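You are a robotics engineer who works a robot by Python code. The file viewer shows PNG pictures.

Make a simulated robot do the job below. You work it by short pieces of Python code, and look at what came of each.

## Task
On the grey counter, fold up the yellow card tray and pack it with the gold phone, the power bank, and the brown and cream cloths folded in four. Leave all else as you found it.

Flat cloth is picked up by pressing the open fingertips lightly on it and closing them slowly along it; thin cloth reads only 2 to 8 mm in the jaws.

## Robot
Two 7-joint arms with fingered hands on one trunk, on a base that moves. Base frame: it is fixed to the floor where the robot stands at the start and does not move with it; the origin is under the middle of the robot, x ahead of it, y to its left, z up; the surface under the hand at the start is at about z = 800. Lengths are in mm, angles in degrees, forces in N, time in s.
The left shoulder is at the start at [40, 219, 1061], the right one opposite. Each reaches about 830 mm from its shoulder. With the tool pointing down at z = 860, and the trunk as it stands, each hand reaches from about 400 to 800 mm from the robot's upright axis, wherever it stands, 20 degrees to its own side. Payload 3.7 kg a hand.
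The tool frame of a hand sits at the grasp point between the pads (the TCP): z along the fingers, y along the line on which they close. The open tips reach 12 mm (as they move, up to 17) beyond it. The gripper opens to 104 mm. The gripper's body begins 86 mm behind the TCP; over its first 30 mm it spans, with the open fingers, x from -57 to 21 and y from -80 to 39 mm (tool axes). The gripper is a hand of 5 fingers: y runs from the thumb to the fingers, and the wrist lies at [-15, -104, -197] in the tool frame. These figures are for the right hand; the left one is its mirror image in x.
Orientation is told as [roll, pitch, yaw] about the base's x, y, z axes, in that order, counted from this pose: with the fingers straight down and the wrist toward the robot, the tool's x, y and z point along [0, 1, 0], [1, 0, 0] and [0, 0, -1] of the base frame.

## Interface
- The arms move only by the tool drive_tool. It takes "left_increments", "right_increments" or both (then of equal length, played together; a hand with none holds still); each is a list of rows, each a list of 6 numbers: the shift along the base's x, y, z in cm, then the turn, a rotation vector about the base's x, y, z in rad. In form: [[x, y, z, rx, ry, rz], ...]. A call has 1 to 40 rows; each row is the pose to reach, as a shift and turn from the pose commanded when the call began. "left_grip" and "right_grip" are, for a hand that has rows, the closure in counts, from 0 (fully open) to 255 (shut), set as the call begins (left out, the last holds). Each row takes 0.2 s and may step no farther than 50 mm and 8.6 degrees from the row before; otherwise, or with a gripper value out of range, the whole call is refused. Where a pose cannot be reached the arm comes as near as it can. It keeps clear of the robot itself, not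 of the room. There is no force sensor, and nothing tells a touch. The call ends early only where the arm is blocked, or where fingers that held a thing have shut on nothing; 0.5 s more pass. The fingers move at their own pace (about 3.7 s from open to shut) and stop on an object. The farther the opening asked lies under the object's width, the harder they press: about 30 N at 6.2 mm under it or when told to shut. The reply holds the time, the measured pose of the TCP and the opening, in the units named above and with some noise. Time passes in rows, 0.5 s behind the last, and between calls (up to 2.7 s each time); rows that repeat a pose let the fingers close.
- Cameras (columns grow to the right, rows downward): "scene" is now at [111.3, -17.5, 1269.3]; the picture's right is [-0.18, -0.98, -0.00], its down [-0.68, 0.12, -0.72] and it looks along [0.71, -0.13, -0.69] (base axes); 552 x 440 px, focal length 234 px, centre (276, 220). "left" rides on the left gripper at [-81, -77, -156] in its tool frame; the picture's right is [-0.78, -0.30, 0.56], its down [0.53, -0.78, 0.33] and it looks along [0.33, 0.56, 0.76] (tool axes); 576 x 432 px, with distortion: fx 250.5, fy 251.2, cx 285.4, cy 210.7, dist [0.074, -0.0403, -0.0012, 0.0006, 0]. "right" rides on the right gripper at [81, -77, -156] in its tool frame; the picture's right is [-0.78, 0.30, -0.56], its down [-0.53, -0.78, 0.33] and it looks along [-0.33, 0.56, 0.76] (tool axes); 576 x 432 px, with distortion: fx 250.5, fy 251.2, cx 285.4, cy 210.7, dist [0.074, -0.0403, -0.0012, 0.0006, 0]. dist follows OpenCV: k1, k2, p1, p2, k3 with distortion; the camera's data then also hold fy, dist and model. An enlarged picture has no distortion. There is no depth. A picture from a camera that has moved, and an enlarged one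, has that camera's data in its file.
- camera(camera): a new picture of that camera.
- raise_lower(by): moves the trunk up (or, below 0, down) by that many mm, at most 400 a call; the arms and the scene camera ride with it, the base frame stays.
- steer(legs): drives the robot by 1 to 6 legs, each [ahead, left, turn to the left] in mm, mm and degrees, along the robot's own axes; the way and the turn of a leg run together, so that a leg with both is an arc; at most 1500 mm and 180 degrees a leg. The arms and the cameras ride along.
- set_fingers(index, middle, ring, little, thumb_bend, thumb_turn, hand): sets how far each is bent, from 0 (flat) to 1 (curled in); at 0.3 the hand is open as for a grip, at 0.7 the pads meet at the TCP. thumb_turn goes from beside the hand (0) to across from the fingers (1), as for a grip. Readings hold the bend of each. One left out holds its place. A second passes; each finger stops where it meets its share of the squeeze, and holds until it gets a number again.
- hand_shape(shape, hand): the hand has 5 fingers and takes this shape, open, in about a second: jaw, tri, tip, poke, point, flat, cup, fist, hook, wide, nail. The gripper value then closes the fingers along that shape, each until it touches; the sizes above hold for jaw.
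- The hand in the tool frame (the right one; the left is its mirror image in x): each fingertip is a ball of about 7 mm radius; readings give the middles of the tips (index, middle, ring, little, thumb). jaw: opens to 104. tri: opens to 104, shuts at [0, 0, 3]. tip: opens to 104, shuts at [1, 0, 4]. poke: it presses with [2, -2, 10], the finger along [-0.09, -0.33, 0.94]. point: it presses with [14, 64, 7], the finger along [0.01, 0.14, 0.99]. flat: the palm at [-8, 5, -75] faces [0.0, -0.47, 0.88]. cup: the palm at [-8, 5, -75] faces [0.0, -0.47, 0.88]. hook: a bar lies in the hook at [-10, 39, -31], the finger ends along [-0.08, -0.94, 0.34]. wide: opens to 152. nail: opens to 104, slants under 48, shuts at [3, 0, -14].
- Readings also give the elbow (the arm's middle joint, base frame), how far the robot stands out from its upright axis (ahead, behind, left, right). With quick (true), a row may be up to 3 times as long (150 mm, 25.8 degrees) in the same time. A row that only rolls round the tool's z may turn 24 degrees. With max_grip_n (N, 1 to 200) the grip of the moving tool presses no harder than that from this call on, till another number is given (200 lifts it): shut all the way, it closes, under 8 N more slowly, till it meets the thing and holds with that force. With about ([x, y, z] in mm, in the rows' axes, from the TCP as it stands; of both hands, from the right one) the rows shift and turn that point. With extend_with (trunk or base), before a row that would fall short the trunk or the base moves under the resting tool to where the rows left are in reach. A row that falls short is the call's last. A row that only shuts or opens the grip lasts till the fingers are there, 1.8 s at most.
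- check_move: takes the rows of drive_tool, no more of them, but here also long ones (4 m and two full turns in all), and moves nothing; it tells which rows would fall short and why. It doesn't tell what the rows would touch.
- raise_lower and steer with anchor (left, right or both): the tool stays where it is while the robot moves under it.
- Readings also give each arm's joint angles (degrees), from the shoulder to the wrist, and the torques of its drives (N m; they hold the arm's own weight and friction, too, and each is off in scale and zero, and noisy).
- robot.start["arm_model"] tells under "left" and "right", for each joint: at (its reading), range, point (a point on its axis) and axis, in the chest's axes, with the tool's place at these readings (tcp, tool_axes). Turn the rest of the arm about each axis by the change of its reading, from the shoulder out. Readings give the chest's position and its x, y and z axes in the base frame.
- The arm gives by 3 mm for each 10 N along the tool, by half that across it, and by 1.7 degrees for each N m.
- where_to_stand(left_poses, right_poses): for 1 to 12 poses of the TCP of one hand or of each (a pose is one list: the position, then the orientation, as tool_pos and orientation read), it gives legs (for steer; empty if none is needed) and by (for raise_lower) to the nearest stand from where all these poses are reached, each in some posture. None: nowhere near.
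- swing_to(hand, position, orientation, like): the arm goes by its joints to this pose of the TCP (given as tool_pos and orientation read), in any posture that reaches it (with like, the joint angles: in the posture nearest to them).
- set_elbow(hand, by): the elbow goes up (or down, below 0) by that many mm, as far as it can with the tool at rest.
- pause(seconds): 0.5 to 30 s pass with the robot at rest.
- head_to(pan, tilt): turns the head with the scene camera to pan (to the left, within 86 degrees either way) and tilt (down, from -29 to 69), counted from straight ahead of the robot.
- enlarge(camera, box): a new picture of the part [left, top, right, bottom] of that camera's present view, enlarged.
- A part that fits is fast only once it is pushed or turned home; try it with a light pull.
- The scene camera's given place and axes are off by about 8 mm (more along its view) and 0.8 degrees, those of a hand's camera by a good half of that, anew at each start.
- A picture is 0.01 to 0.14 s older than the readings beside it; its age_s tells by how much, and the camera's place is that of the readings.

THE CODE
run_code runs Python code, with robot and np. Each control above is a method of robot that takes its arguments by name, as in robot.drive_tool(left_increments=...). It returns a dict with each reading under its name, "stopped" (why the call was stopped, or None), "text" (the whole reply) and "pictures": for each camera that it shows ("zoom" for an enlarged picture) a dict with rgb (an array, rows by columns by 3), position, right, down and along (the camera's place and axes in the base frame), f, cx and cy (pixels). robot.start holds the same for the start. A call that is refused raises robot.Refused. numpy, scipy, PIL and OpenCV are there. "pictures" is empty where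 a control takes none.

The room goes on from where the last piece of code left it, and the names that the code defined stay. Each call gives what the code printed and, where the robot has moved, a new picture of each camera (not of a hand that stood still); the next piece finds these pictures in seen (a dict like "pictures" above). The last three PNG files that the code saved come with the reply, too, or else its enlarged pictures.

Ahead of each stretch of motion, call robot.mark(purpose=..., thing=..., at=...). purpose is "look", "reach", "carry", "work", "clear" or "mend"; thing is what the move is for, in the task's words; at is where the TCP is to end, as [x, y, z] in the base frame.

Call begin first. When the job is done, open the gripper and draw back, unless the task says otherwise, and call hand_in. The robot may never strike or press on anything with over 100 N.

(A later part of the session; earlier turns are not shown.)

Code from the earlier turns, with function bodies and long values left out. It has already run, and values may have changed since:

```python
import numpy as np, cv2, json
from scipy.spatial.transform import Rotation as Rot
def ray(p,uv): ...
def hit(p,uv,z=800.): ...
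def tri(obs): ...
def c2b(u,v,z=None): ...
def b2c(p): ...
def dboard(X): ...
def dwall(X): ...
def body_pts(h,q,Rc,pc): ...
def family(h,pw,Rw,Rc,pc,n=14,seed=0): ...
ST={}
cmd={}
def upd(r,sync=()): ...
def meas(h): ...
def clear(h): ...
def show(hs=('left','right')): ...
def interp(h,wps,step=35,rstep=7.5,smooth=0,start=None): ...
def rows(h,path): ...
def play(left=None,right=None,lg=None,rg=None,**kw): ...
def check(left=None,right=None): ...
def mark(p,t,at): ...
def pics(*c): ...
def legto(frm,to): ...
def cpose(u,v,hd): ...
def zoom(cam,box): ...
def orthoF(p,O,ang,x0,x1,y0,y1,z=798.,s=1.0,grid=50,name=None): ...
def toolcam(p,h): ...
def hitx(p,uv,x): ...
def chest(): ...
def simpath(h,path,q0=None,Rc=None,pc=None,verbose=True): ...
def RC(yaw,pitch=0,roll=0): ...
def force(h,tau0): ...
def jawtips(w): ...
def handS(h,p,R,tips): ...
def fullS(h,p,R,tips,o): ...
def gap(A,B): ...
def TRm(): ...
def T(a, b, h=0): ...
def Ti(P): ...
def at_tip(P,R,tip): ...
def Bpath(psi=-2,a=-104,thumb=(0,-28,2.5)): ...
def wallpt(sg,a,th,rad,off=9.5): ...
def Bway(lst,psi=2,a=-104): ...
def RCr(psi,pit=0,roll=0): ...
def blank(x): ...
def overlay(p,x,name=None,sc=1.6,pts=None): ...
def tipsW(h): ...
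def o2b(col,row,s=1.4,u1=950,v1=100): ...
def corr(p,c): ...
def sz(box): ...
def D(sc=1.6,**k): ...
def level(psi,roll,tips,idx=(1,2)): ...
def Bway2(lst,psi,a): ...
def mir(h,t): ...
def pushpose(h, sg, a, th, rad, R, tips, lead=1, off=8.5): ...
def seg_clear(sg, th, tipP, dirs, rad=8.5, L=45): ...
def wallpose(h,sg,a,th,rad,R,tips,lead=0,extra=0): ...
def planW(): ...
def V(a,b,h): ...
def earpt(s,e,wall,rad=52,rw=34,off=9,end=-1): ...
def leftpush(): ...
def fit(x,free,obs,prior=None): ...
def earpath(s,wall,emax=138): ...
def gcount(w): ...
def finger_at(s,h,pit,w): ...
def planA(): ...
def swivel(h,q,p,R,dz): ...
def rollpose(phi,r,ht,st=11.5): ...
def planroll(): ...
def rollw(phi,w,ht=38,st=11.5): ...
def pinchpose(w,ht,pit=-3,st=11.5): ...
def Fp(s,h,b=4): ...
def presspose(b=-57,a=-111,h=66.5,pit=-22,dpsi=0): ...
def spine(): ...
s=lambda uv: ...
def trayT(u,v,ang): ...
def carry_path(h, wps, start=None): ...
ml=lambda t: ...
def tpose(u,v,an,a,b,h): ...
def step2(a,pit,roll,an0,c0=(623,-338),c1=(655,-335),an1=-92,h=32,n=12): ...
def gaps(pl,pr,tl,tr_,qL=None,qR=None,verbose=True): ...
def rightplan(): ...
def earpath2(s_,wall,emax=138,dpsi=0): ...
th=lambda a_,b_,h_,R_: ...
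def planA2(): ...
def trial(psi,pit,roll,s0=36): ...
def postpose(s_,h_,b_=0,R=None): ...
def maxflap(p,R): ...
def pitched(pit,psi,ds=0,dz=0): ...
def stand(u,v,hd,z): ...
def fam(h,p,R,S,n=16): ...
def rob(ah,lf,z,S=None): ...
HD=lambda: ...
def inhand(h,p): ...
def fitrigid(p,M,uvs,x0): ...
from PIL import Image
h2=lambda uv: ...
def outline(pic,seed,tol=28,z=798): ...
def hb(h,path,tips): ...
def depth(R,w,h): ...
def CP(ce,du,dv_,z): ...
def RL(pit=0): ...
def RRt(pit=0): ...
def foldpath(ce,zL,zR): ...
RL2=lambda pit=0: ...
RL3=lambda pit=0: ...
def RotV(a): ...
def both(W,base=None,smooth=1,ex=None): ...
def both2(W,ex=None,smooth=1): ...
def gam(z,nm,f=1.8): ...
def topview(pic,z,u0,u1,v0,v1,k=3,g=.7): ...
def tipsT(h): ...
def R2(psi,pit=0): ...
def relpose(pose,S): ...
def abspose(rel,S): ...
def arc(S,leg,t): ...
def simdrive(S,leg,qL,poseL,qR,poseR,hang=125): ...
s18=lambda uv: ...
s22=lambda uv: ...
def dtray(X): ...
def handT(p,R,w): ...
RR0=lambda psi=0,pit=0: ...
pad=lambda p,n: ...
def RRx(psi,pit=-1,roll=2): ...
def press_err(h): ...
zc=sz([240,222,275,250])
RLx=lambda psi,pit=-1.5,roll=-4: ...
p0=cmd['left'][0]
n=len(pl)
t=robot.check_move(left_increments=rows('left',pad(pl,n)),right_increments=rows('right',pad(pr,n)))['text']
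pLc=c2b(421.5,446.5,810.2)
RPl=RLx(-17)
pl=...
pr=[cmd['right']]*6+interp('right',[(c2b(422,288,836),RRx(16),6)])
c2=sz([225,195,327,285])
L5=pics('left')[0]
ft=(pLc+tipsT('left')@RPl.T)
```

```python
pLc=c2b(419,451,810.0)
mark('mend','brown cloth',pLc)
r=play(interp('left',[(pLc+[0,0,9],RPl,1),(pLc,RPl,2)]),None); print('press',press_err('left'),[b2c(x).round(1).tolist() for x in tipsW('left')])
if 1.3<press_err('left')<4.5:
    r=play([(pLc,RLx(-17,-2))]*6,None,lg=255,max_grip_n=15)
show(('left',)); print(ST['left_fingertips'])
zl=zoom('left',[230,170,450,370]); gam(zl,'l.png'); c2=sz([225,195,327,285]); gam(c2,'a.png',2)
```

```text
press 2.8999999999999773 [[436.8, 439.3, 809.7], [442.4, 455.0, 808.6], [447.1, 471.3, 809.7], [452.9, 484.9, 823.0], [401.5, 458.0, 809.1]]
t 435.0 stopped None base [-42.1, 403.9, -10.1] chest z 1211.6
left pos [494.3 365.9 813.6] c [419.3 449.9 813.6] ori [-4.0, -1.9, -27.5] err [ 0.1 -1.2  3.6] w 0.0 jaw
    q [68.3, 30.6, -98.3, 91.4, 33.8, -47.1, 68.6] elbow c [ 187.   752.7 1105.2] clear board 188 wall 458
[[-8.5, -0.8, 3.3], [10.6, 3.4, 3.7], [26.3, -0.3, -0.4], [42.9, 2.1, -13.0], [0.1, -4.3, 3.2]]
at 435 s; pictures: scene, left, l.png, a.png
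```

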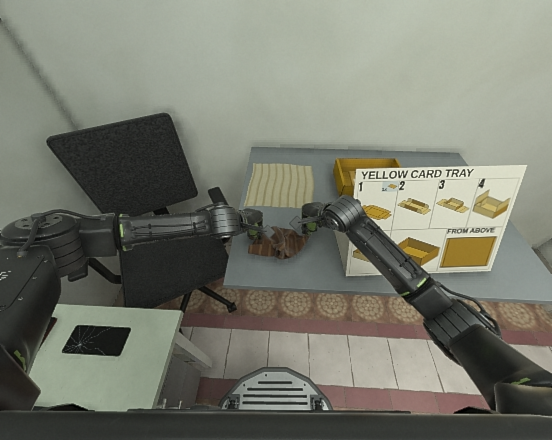

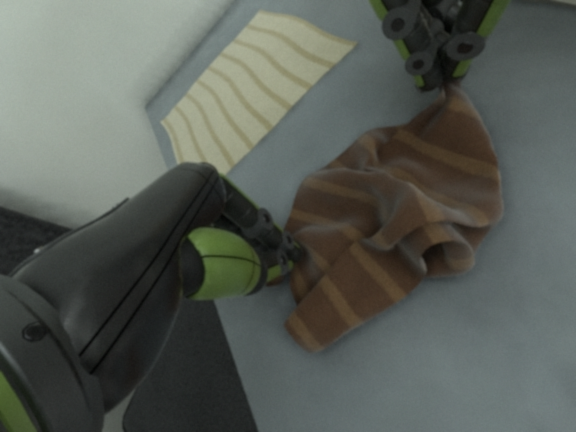

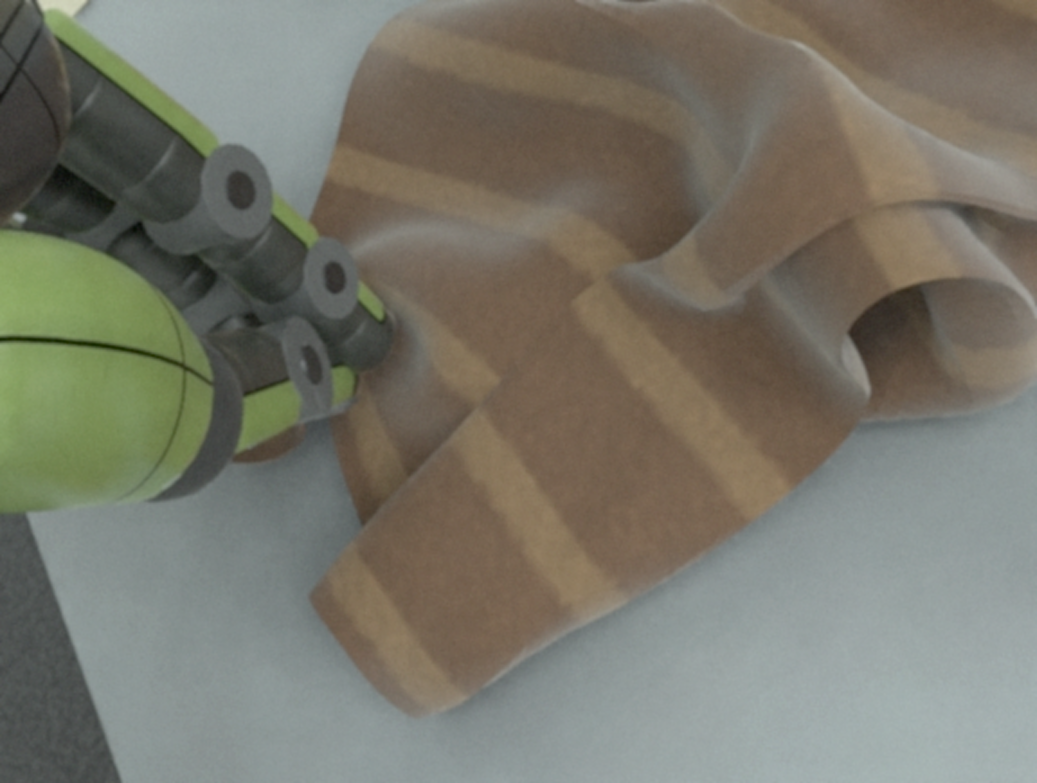

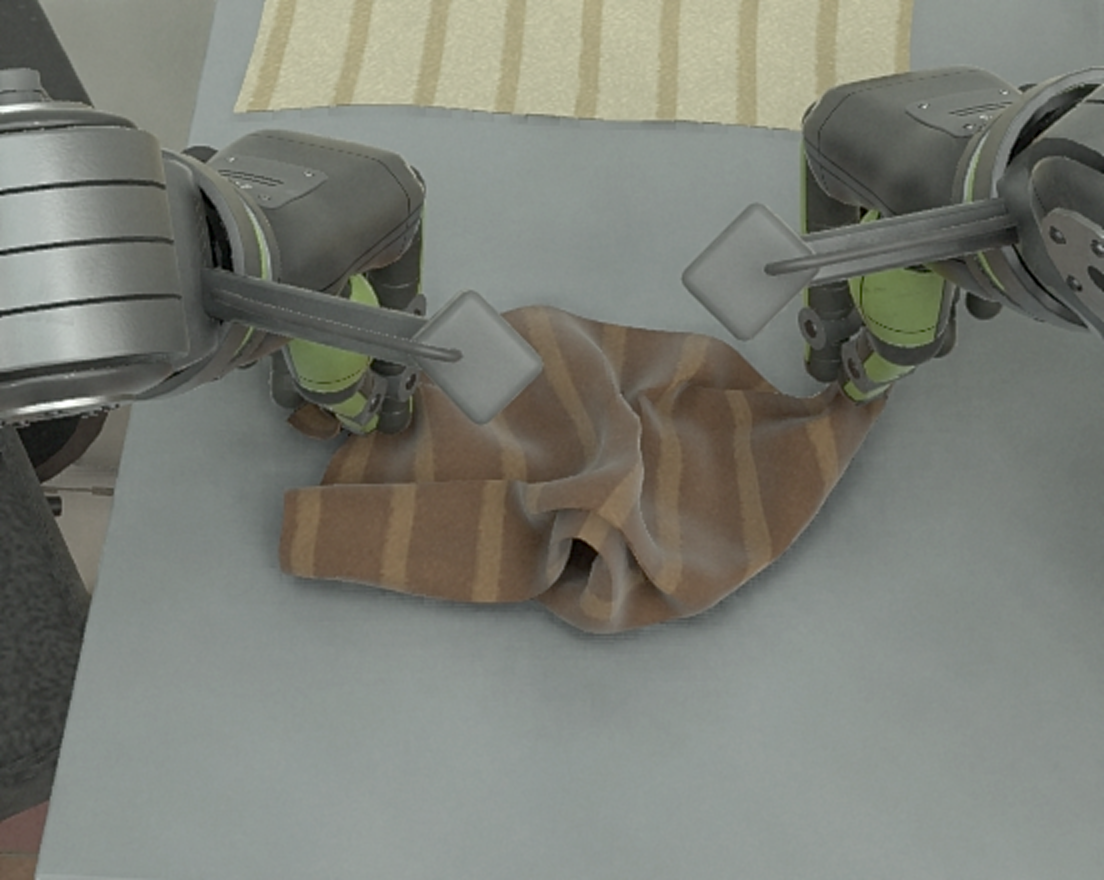

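```python
def RLa(pit=0): return RotV0(pit)@RCr(-10,-1.5,-4)
def RRa(pit=0): return RotV0(pit)@RCr(4,-1,2)
def RotV0(a): return Rot.from_rotvec(c2b(0,1,0)*np.radians(a)).as_matrix()
pl=interp('left',[(c2b(420,460,855),RLx(-16),2),(c2b(440,490,950),RLa(-6),4),(c2b(475,497,1055),RLa(-16),4)],smooth=1)
pr=interp('right',[(c2b(422,291,862),RRx(13),2),(c2b(440,292,948),RRa(-6),4),(c2b(475,288,1052),RRa(-16),4)],smooth=1)
gaps(pl,pr,ml(jawtips(0)),jawtips(0)); print(hb('right',pr,jawtips(0)))
t=robot.check_move(left_increments=rows('left',pl),right_increments=rows('right',pr))['text']; print(t[:60])
if t.startswith('every'):
    mark('mend','brown cloth',pl[-1][0])
    r=play(pl,pr); show()
    c2=sz([205,130,345,260]); gam(c2,'a.png',2)
```

```text
left end q [ 89.2  40.6 -89.  105.3  41.8 -61.2  67. ] elbow c [ 178.7  799.8 1208.7] min board 194 wall 427 err 0.0
right end q [ 50.3  18.8 -36.  105.4  15.9 -88.7  36.7] elbow c [ 172.1   79.  1030.7] min board 15 wall 429 err 0.0
gaps [5, 4, 3, 3, 4, 3, 7, 10, 12, 15]
24.85357636892718
every row is in reach
left fingertips at the last pose, as n
t 438.0 stopped None base [-42.1, 403.9, -10.1] chest z 1211.8
left pos [ 557.9  402.2 1055.2] c [ 475.3  497.1 1055.2] ori [-1.2, -17.2, -20.8] err [0.3 0.1 0.2] w 0.0 jaw
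    q [89.5, 41.0, -89.1, 106.0, 41.9, -61.4, 67.3] elbow c [ 177.   800.9 1210.9] clear board 255 wall 428
right pos [ 520.1  196.9 1052.6] c [ 475.5  288.4 1052.6] ori [0.6, -16.8, -6.1] err [0.6 0.3 0.6] w 0.0 jaw
    q [50.6, 18.8, -36.1, 105.8, 16.1, -89.4, 36.7] elbow c [ 172.5   78.9 1032. ] clear board 50 wall 430
at 438 s; pictures: scene, right, left, a.png
```

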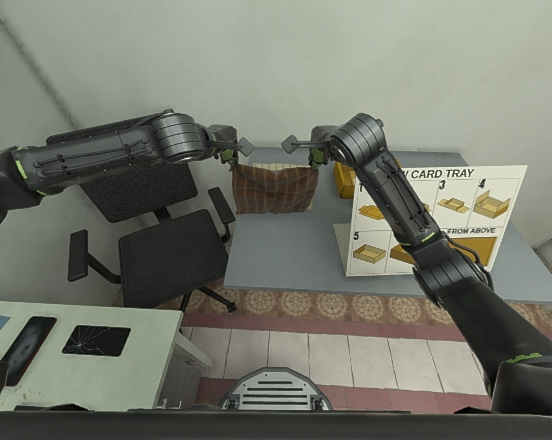

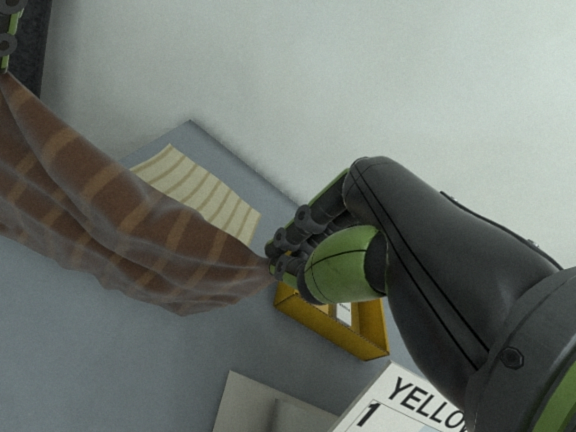

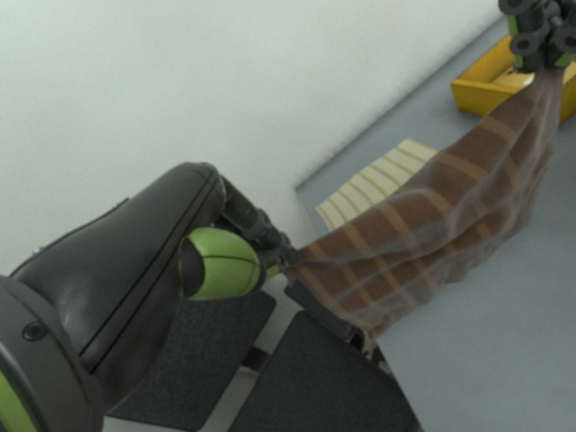

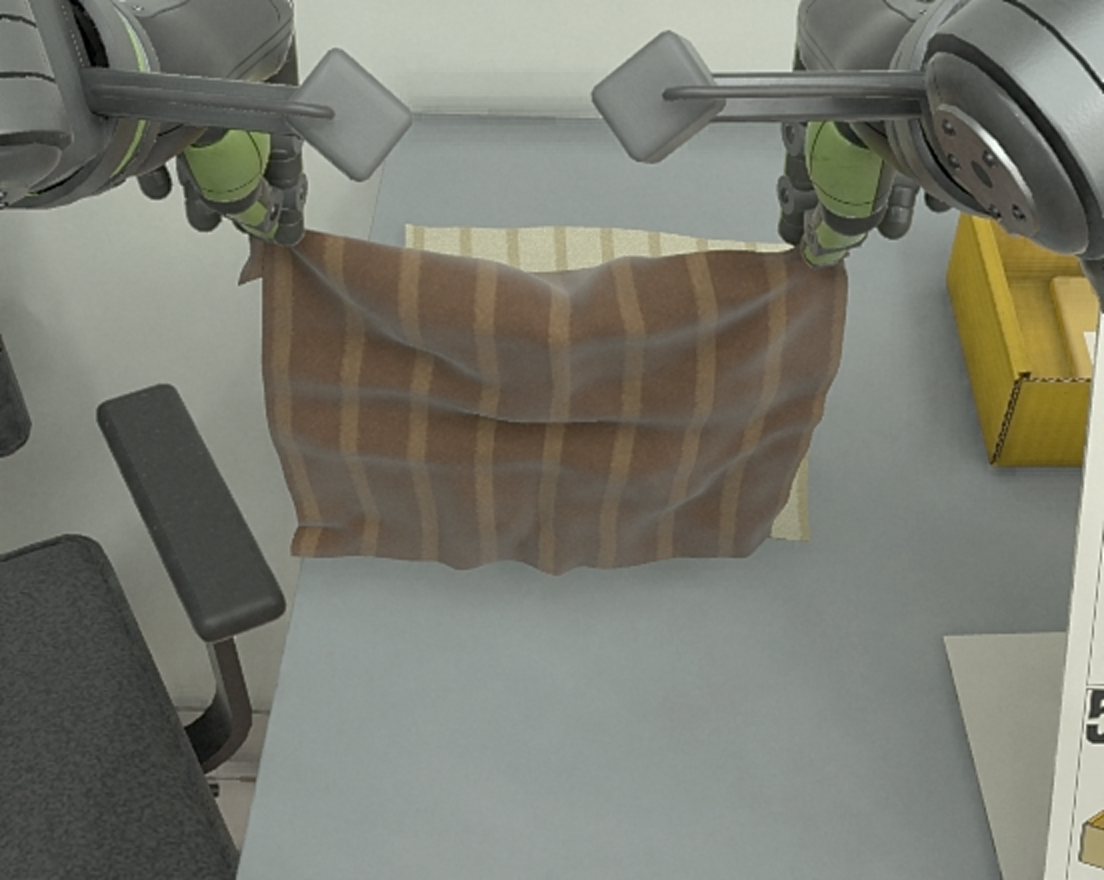

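```python
zl=zoom('left',[280,60,576,360]); zr=zoom('right',[0,70,300,330]); gam(zl,'l.png'); gam(zr,'r.png')
c3=sz([225,155,325,222]); gam(c3,'a.png',2.2)
def hitu(p,uv,u):
    v=ray(p,uv)[0]; o=np.array(p['position'],float); n=c2b(1,0,0); t=(u-o@n)/(v@n); return b2c(o+v*t).round()
for uv in[(291,555),(555,574),(750,557),(239,284),(548,272)]: print(uv,hitu(c2,h2(uv),470))
```

```text
(291, 555) [470. 510. 865.]
(555, 574) [470. 388. 853.]
(750, 557) [470. 297. 866.]
(239, 284) [ 470.  509. 1023.]
(548, 272) [ 470.  390. 1030.]
at 441 s; pictures: l.png, r.png, a.png
```

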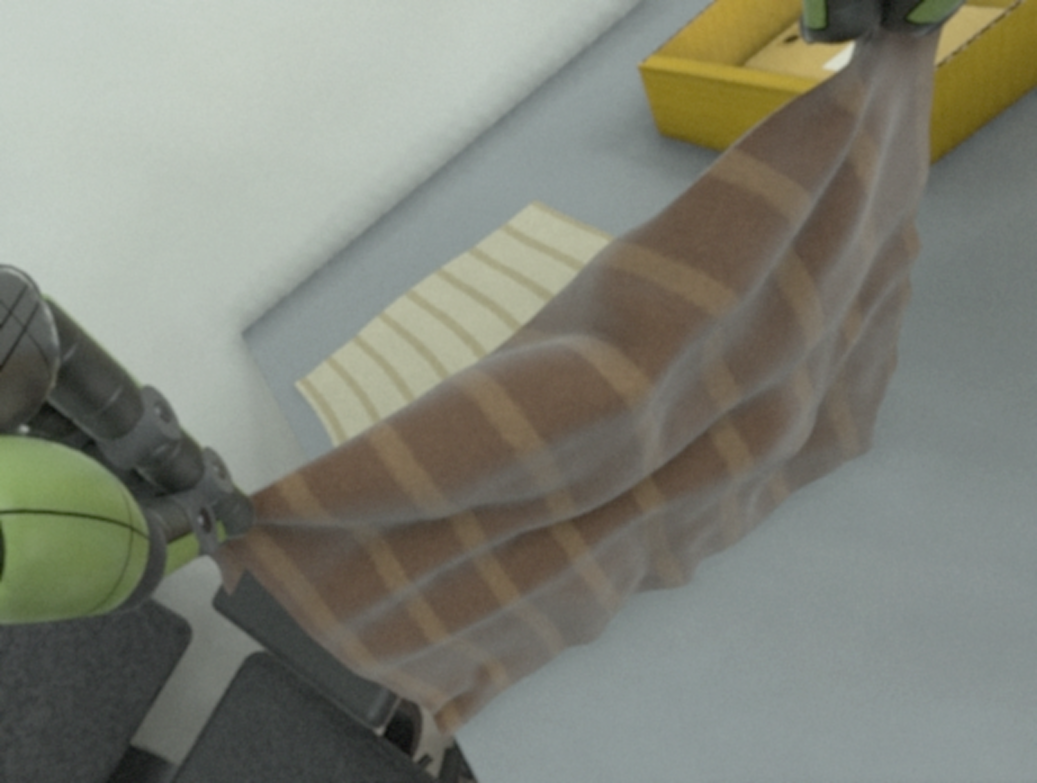

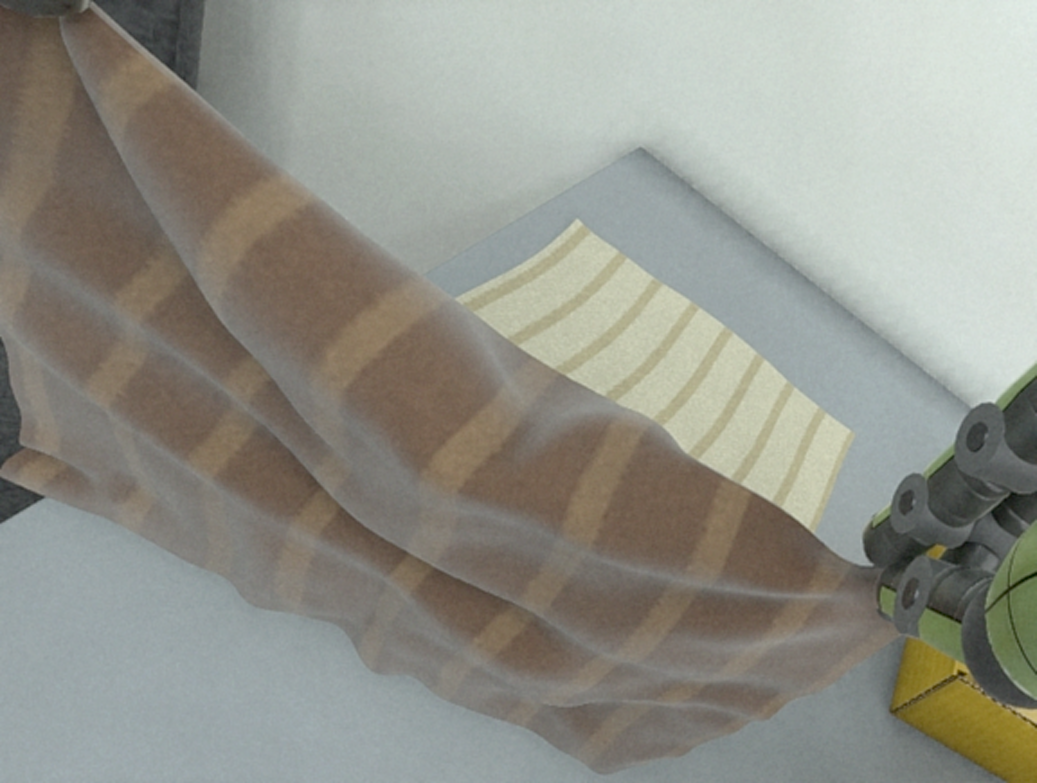

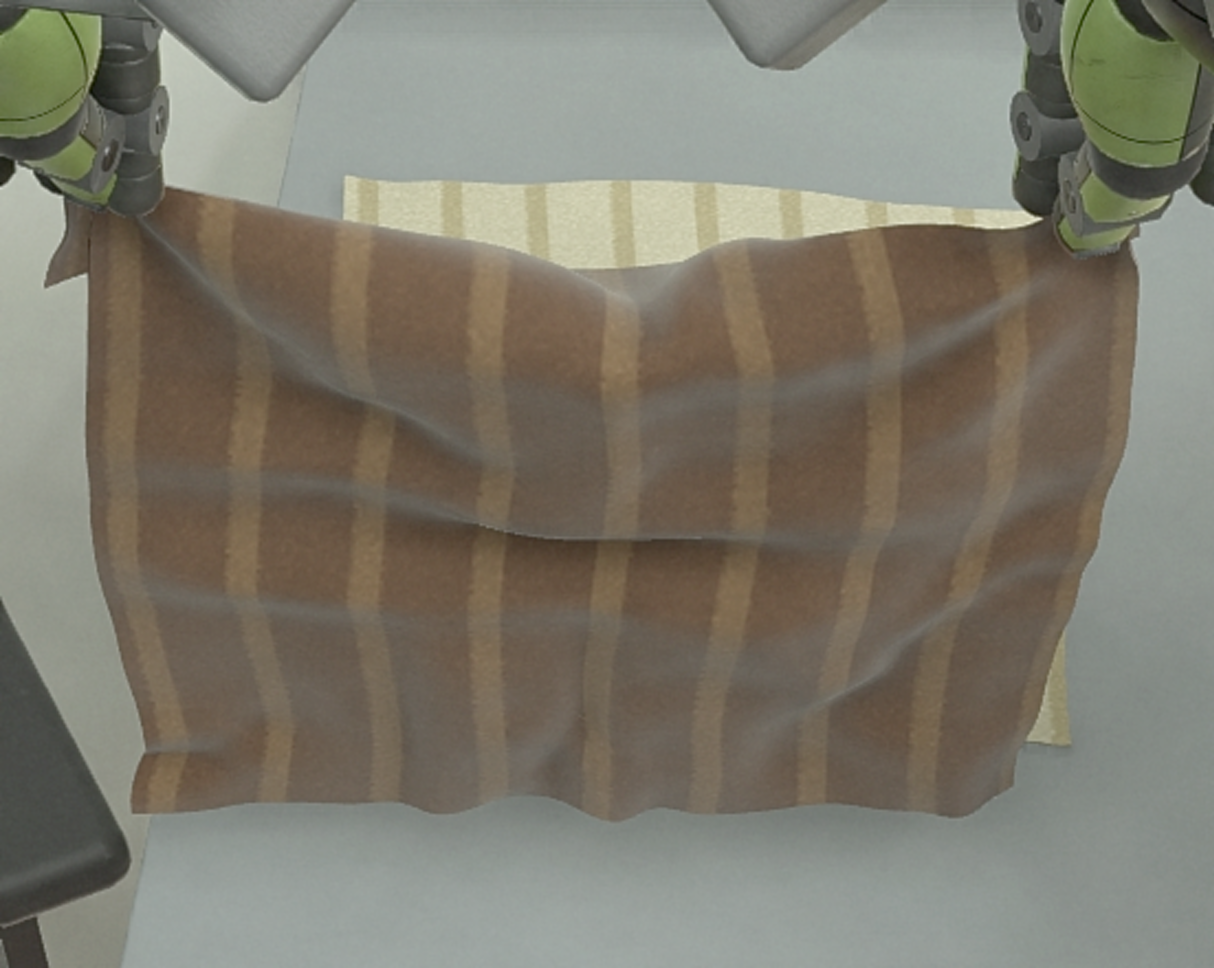

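```python
for nm,o_ in [('LL',[(c3,s22((132,811))),(zl,s18((445,733))),(zr,s18((0,472)))]),('LR',[(c3,s22((962,817))),(zl,s18((868,452))),(zr,s18((603,772)))]),('LR2',[(c3,s22((1013,785))),(zr,s18((688,755)))]),('mid',[(c3,s22((612,821))),(zl,s18((680,588))),(zr,s18((375,670)))]),('topmid',[(c3,s22((620,298))),(zr,s18((520,405)))])]:
    X_,res=tri(o_); print(nm,b2c(X_).round(),res)
```

```text
LL [483. 519. 834.] [1.7 2.3 1.4]
LR [488. 292. 826.] [0.5 1.  0.8]
LR2 [511. 268. 820.] [8.7 8.7]
mid [484. 389. 828.] [1.9 2.6 1.6]
topmid [ 479.  386. 1013.] [0.9 0.9]
at 441 s; pictures: none, as the robot has not moved
```

```python
W=[(472,1028,-17,1),(430,1002,-19,3),(375,958,-20,3),(322,908,-18,3),(318,893,-15,1),(345,878,-10,2),(385,851,-4,2),(412,828,0,2)]
pl=interp('left',[(c2b(u,497,z+3),RLa(pi),n) for u,z,pi,n in W],smooth=1)
pr=interp('right',[(c2b(u,282,z),RRa(pi),n) for u,z,pi,n in W],smooth=1)
gaps(pl,pr,ml(jawtips(0)),jawtips(0)); print(hb('right',pr,jawtips(0)))
t=robot.check_move(left_increments=rows('left',pl),right_increments=rows('right',pr))['text']; print(t[:60])
if t.startswith('every'):
    mark('work','brown cloth',pl[-1][0])
    r=play(pl,pr); show()
    c2=sz([215,190,335,290]); gam(c2,'a.png',2); L5,R5=pics('left','right')
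    Image.fromarray(np.vstack([topview(p_,z,290,480,240,535) for p_,z in((L5,801),(R5,798))])).save('r.png')
```

```text
left end q [  71.3   37.3 -100.2   98.    33.3  -50.9   75.5] elbow c [ 175.   785.5 1123.5] min board 223 wall 434 err 0.0
right end q [ 30.3  22.5 -42.5  98.1  14.2 -74.5  41.1] elbow c [ 92.1  60.9 962.7] min board 17 wall 436 err 0.0
gaps [20, 21, 21, 21, 21, 21, 21, 21, 21, 21, 21, 21, 21, 21, 21, 21, 21]
24.039296381625313
every row is in reach
left fingertips at the last pose, as n
t 445.0 stopped None base [-42.1, 403.9, -10.1] chest z 1211.3
left pos [495.9 414.  831.3] c [412.2 497.4 831.3] ori [-4.1, -1.4, -20.2] err [0.2 0.4 0.3] w 0.0 jaw
    q [70.8, 37.9, -99.3, 98.6, 33.2, -51.3, 75.1] elbow c [ 171.6  786.3 1122.9] clear board 225 wall 468
right pos [457.6 201.9 827.5] c [413.1 281.9 827.5] ori [2.0, -1.1, -6.7] err [ 1.1 -0.3 -0.5] w 0.0 jaw
    q [30.4, 22.5, -42.6, 98.4, 13.9, -74.7, 41.4] elbow c [ 91.6  59.7 962.2] clear board 19 wall 469
at 445 s; pictures: scene, right, left, a.png, r.png
```

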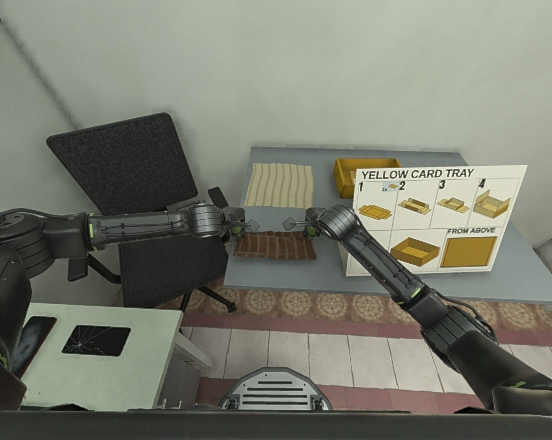

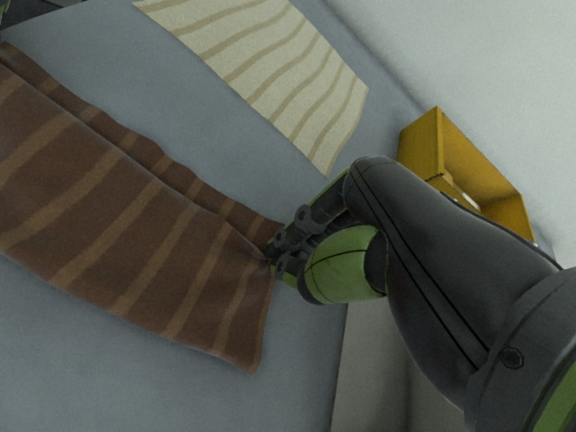

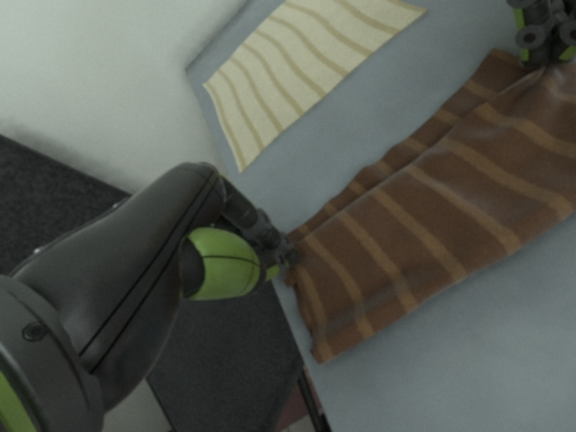

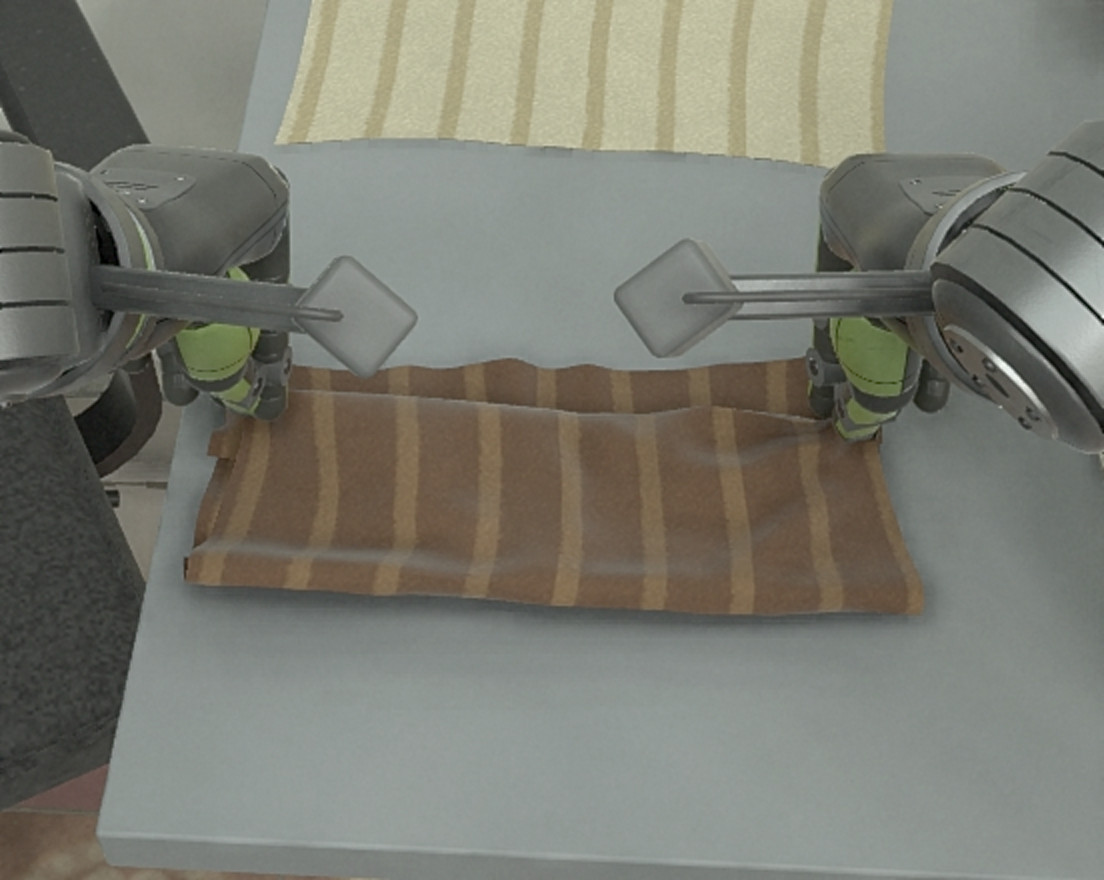

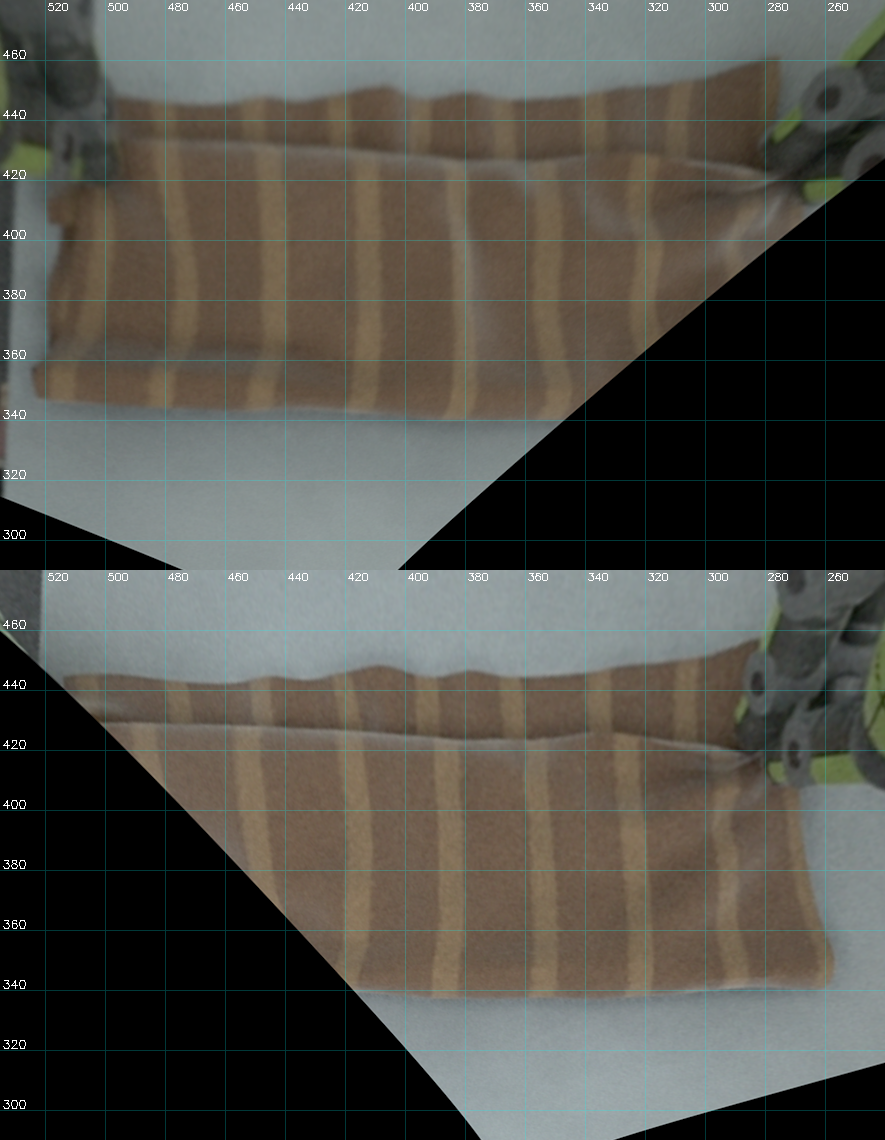

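```python
eL=c2b(421,497,812.7); eR=c2b(428,284,809.4)
pl=interp('left',[(eL+c2b(6,0,8),RLa(1),2),(eL,RLa(1),2)]); pr=interp('right',[(eR+c2b(6,0,8),RRa(1),2),(eR,RRa(1),2)])
mark('work','brown cloth',eL)
r=play(pl,pr); print(press_err('left'),press_err('right'))
mark('clear','brown cloth',eL+[0,0,45])
pl=[cmd['left']]*4+interp('left',[(eL+[0,0,8],None,1),(eL+c2b(-3,0,45),None,2)]); pr=[cmd['right']]*4+interp('right',[(eR+[0,0,8],None,1),(eR+c2b(-3,0,45),None,2)])
r=play(pl,pr,lg=gcount(28),rg=gcount(28)); show()
c2=sz([215,190,335,290]); gam(c2,'a.png',2); L5,R5=pics('left','right')
Image.fromarray(np.vstack([topview(p_,z,300,490,240,535) for p_,z in((L5,801),(R5,798))])).save('r.png')
```

```text
1.7999999999999545 1.3000000000000682
t 449.1 stopped None base [-42.1, 403.9, -10.1] chest z 1212.2
left pos [501.9 412.8 857.6] c [418.3 497.4 857.6] ori [-4.3, -0.5, -20.2] err [ 0.3  0.3 -0.1] w 26.9 jaw
    q [74.4, 38.1, -98.9, 99.3, 38.9, -52.8, 72.4] elbow c [ 176.7  787.5 1139.1] clear board 226 wall 461
right pos [470.1 201.9 854.2] c [425.4 284.2 854.2] ori [1.9, -0.1, -6.7] err [ 0.5  0.1 -0.2] w 28.1 jaw
    q [34.8, 21.8, -42.5, 97.5, 17.2, -78.5, 40.6] elbow c [111.2  64.2 975.1] clear board 20 wall 455
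at 449 s; pictures: scene, right, left, a.png, r.png
```

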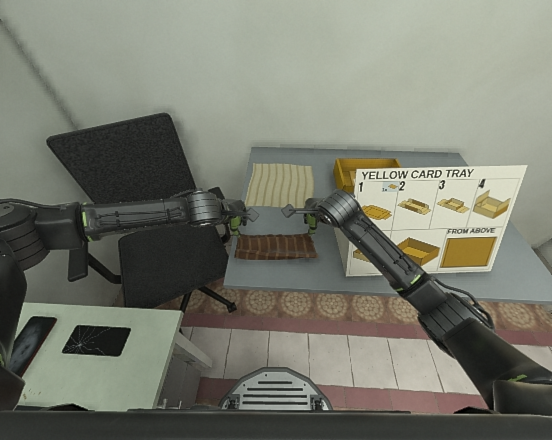

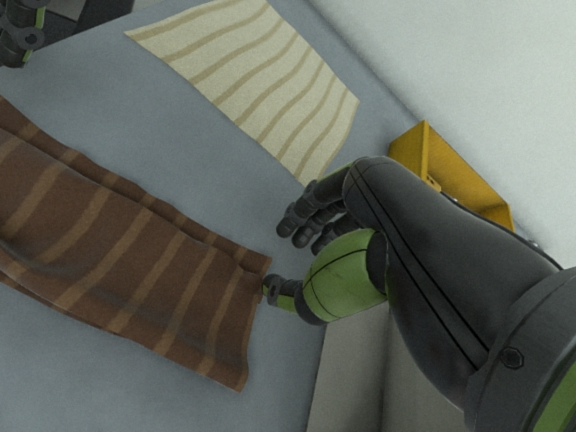

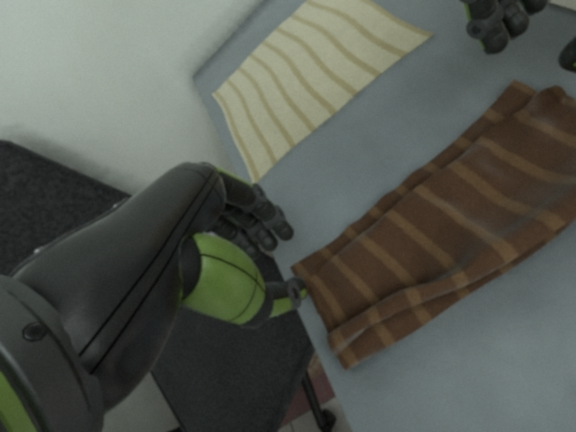

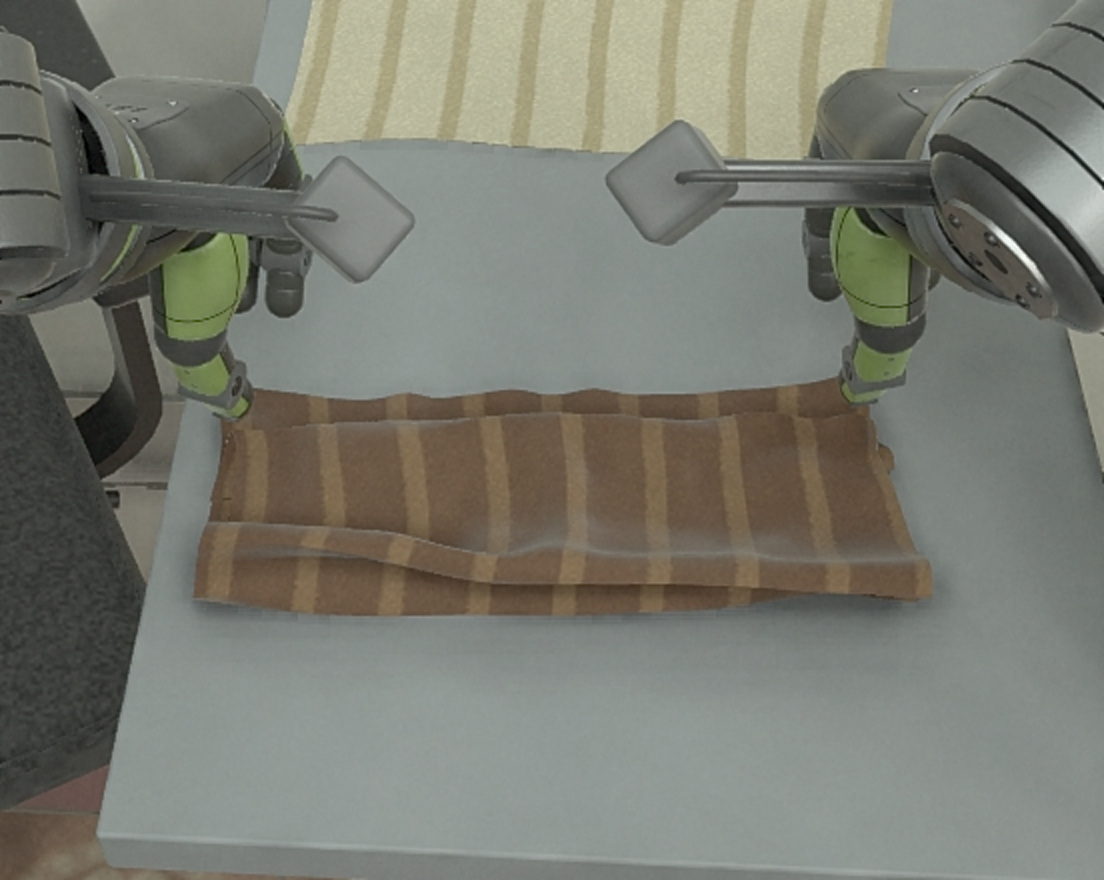

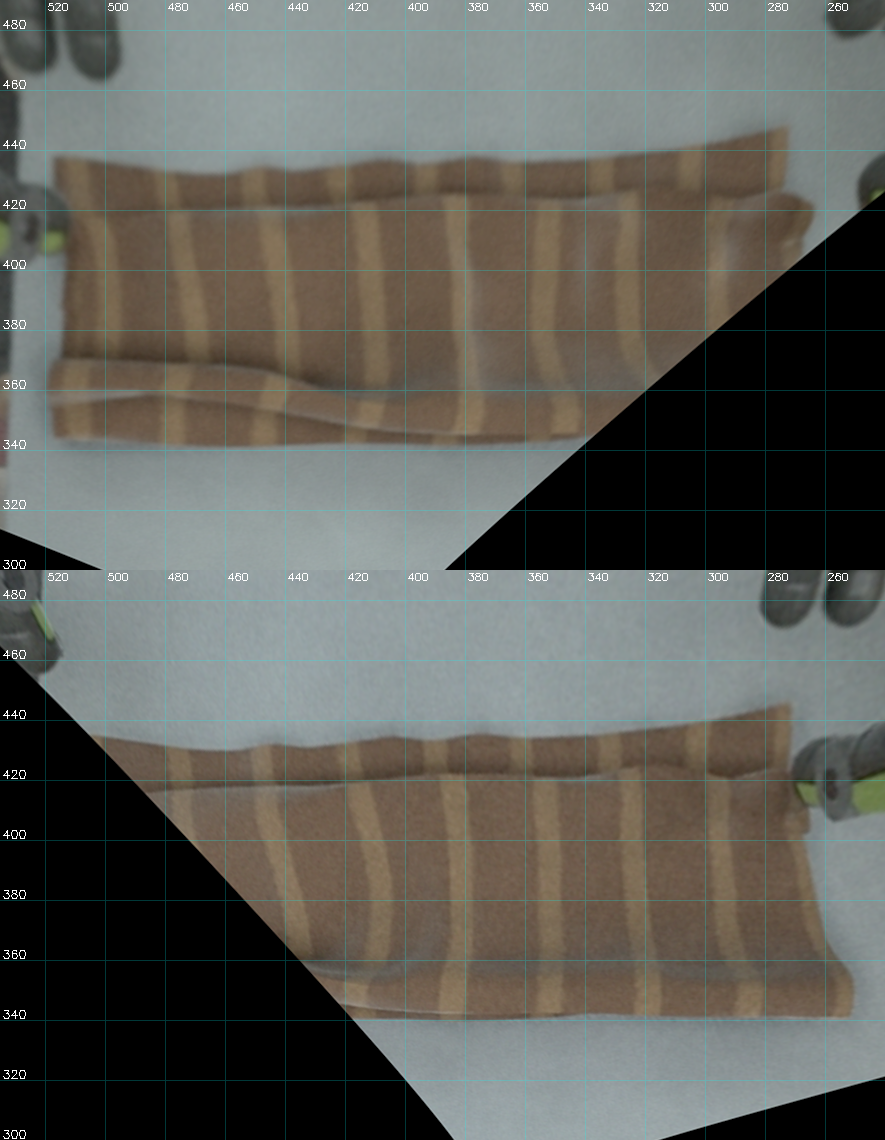

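```python
zl=zoom('left',[270,230,440,380]); zr=zoom('right',[140,230,310,400]); gam(zl,'l.png'); gam(zr,'r.png')
ca=sz([230,222,270,268]); cb=sz([288,222,328,268])
im=np.hstack([ca['rgb'],cb['rgb']]); gam({'rgb':im},'a.png',1.4)
```

```text
at 449 s; pictures: l.png, r.png, a.png
```

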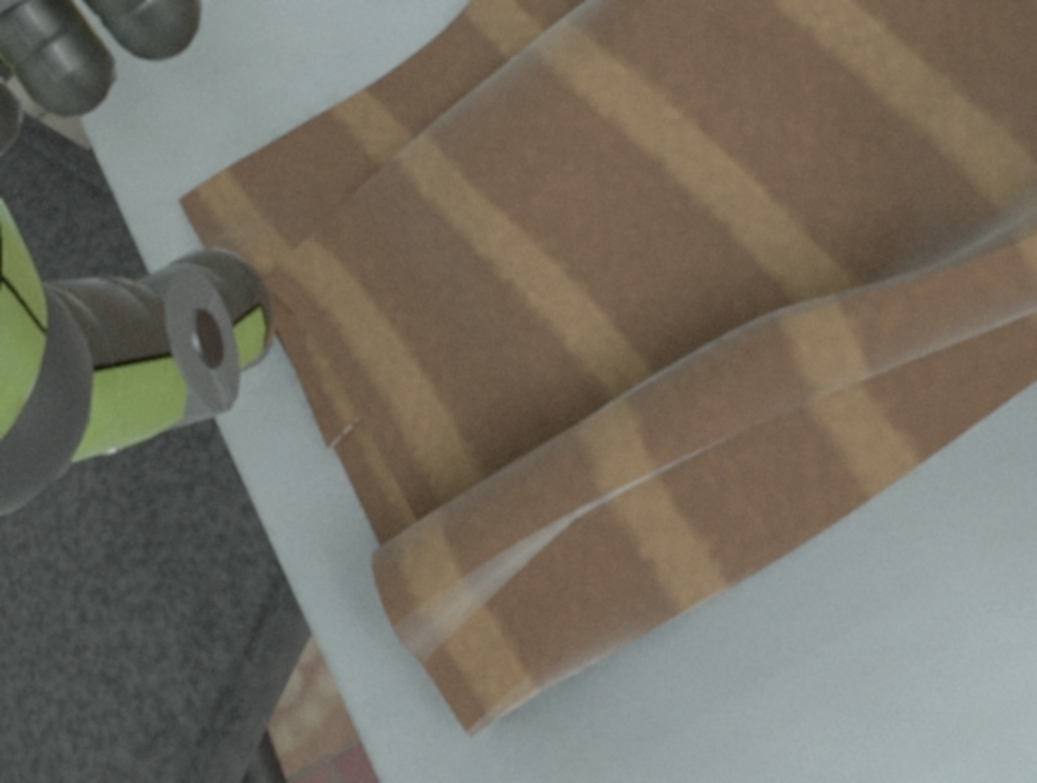

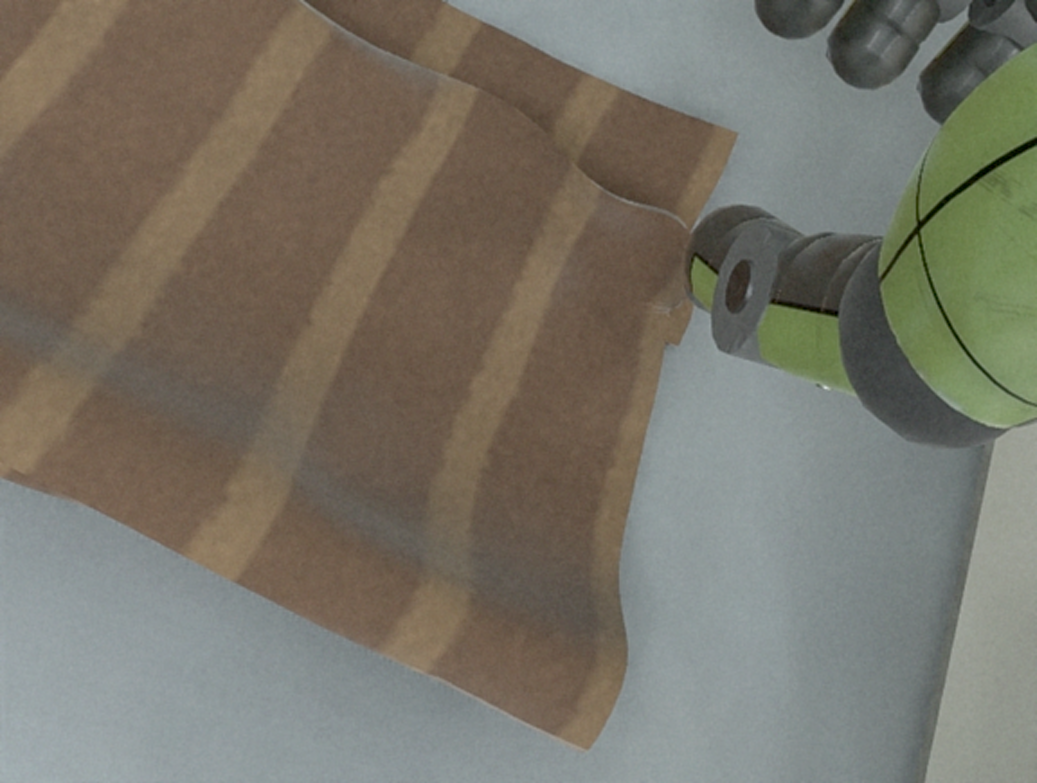

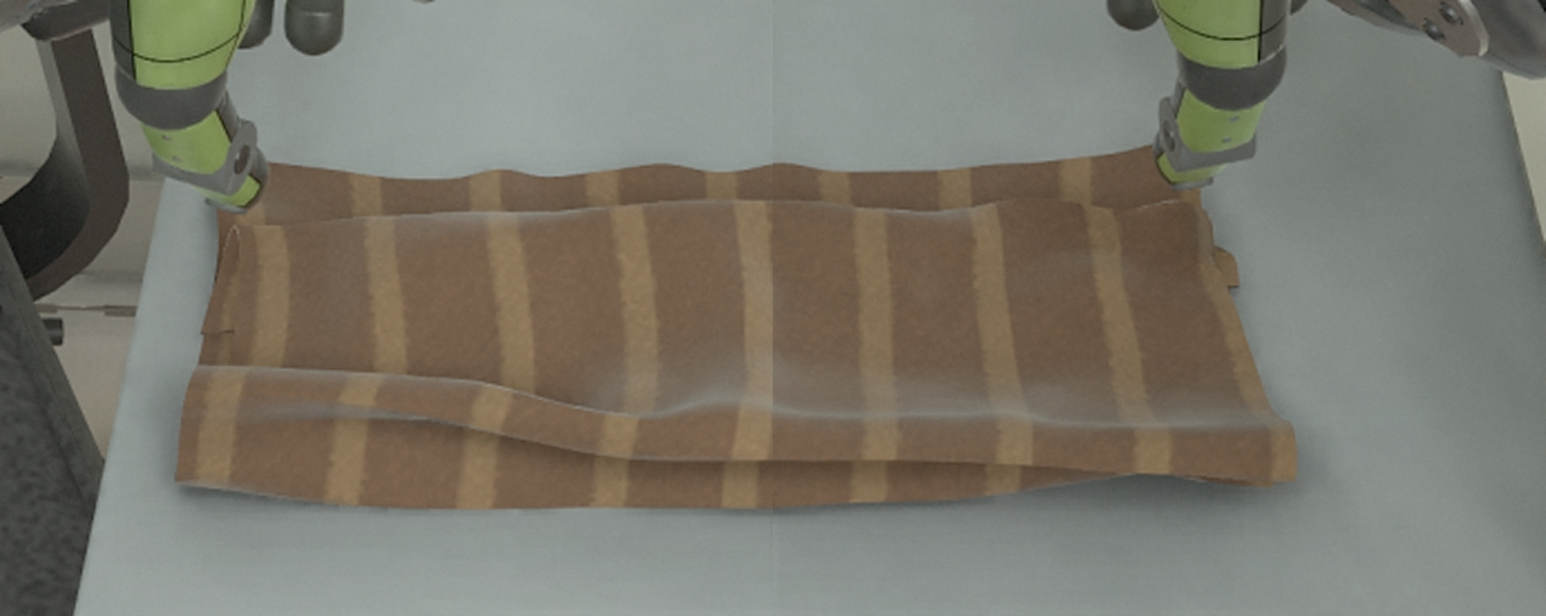

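```python
def tipsw(h,w):
    t=jawtips(w); t[:,2]=[4,3.8,.4,-12,3.3]; return ml(t) if h=='left' else t
def pose_tip(h,w,R,idx,uvz):
    t=tipsw(h,w)@R.T; off=t[idx].mean(0) if isinstance(idx,list) else t[idx]
    zoff=t[idx][:,2].min() if isinstance(idx,list) else t[idx][2]
    p=c2b(*uvz)-np.r_[off[:2],zoff]; return (p,R)
Rl=lambda pit:RCr(-10,pit,-3); Rr=lambda pit:RCr(6,pit,2)
PP={}
for h,Rf,v,ut,uf,zs,zp in(('left',Rl,503,432,431,811.2,806.6),('right',Rr,286,437,438,808.4,804.0)):
    vf=v+(-1 if h=='left' else -.5)
    a1=pose_tip(h,4,Rf(-6),4,(ut,v,zs+14)); a2=pose_tip(h,4,Rf(-6),4,(ut,v,zs)); a3=pose_tip(h,4,Rf(-6),4,(uf-18.5,v,zs))
    a4=pose_tip(h,4,Rf(4),[0,1],(uf,vf,zp))
    PP[h]=interp(h,[(*a1,4),(*a2,2),(*a3,3),(*a4,2)]); print(h,[b2c(x).round(1).tolist() for x in tipsw(h,4)@a4[1].T+a4[0]])
gaps(PP['left'],PP['right'],tipsw('left',4),jawtips(4)); print(hb('right',PP['right'],jawtips(4)))
mark('mend','brown cloth',PP['left'][-1][0])
r=play(PP['left'],PP['right'],lg=gcount(4),rg=gcount(4)); print(press_err('left'),press_err('right'))
for h in('left','right'): print(h,[b2c(x).round(1).tolist() for x in tipsW(h)])
zl=zoom('left',[230,190,380,320]); zr=zoom('right',[190,190,340,320]); gam(zl,'l.png'); gam(zr,'r.png'); c2=sz([215,190,335,290]); gam(c2,'a.png',2)
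```

```text
left [[429.5, 493.6, 807.3], [432.5, 510.4, 806.6], [436.6, 526.5, 809.1], [441.9, 541.5, 820.5], [412.0, 502.9, 809.0]]
right [[437.1, 294.0, 804.4], [438.9, 277.0, 804.0], [441.9, 260.7, 806.7], [446.1, 245.6, 818.5], [418.9, 285.9, 806.2]]
left end q [  72.4   33.7 -101.8   89.8   43.1  -48.9   67.9] elbow c [ 186.5  768.5 1125. ] min board 216 wall 444 err 0.0
right end q [ 35.   20.1 -44.2  87.9  20.2 -72.6  36.6] elbow c [114.   74.1 973.5] min board 16 wall 441 err 0.0
gaps [21, 22, 23, 24, 24, 24, 25, 25, 25, 21, 18]
19.718415116102335
0.7118082981209 0.500245543870733
left [[430.7, 494.1, 808.2], [432.0, 510.8, 808.0], [437.0, 526.4, 810.3], [441.9, 541.3, 821.2], [412.5, 502.4, 810.1]]
right [[437.0, 294.9, 806.0], [438.8, 278.0, 804.3], [440.7, 260.8, 807.3], [446.2, 244.8, 819.3], [419.3, 286.6, 807.4]]
at 452 s; pictures: scene, right, left, l.png, r.png, a.png
```

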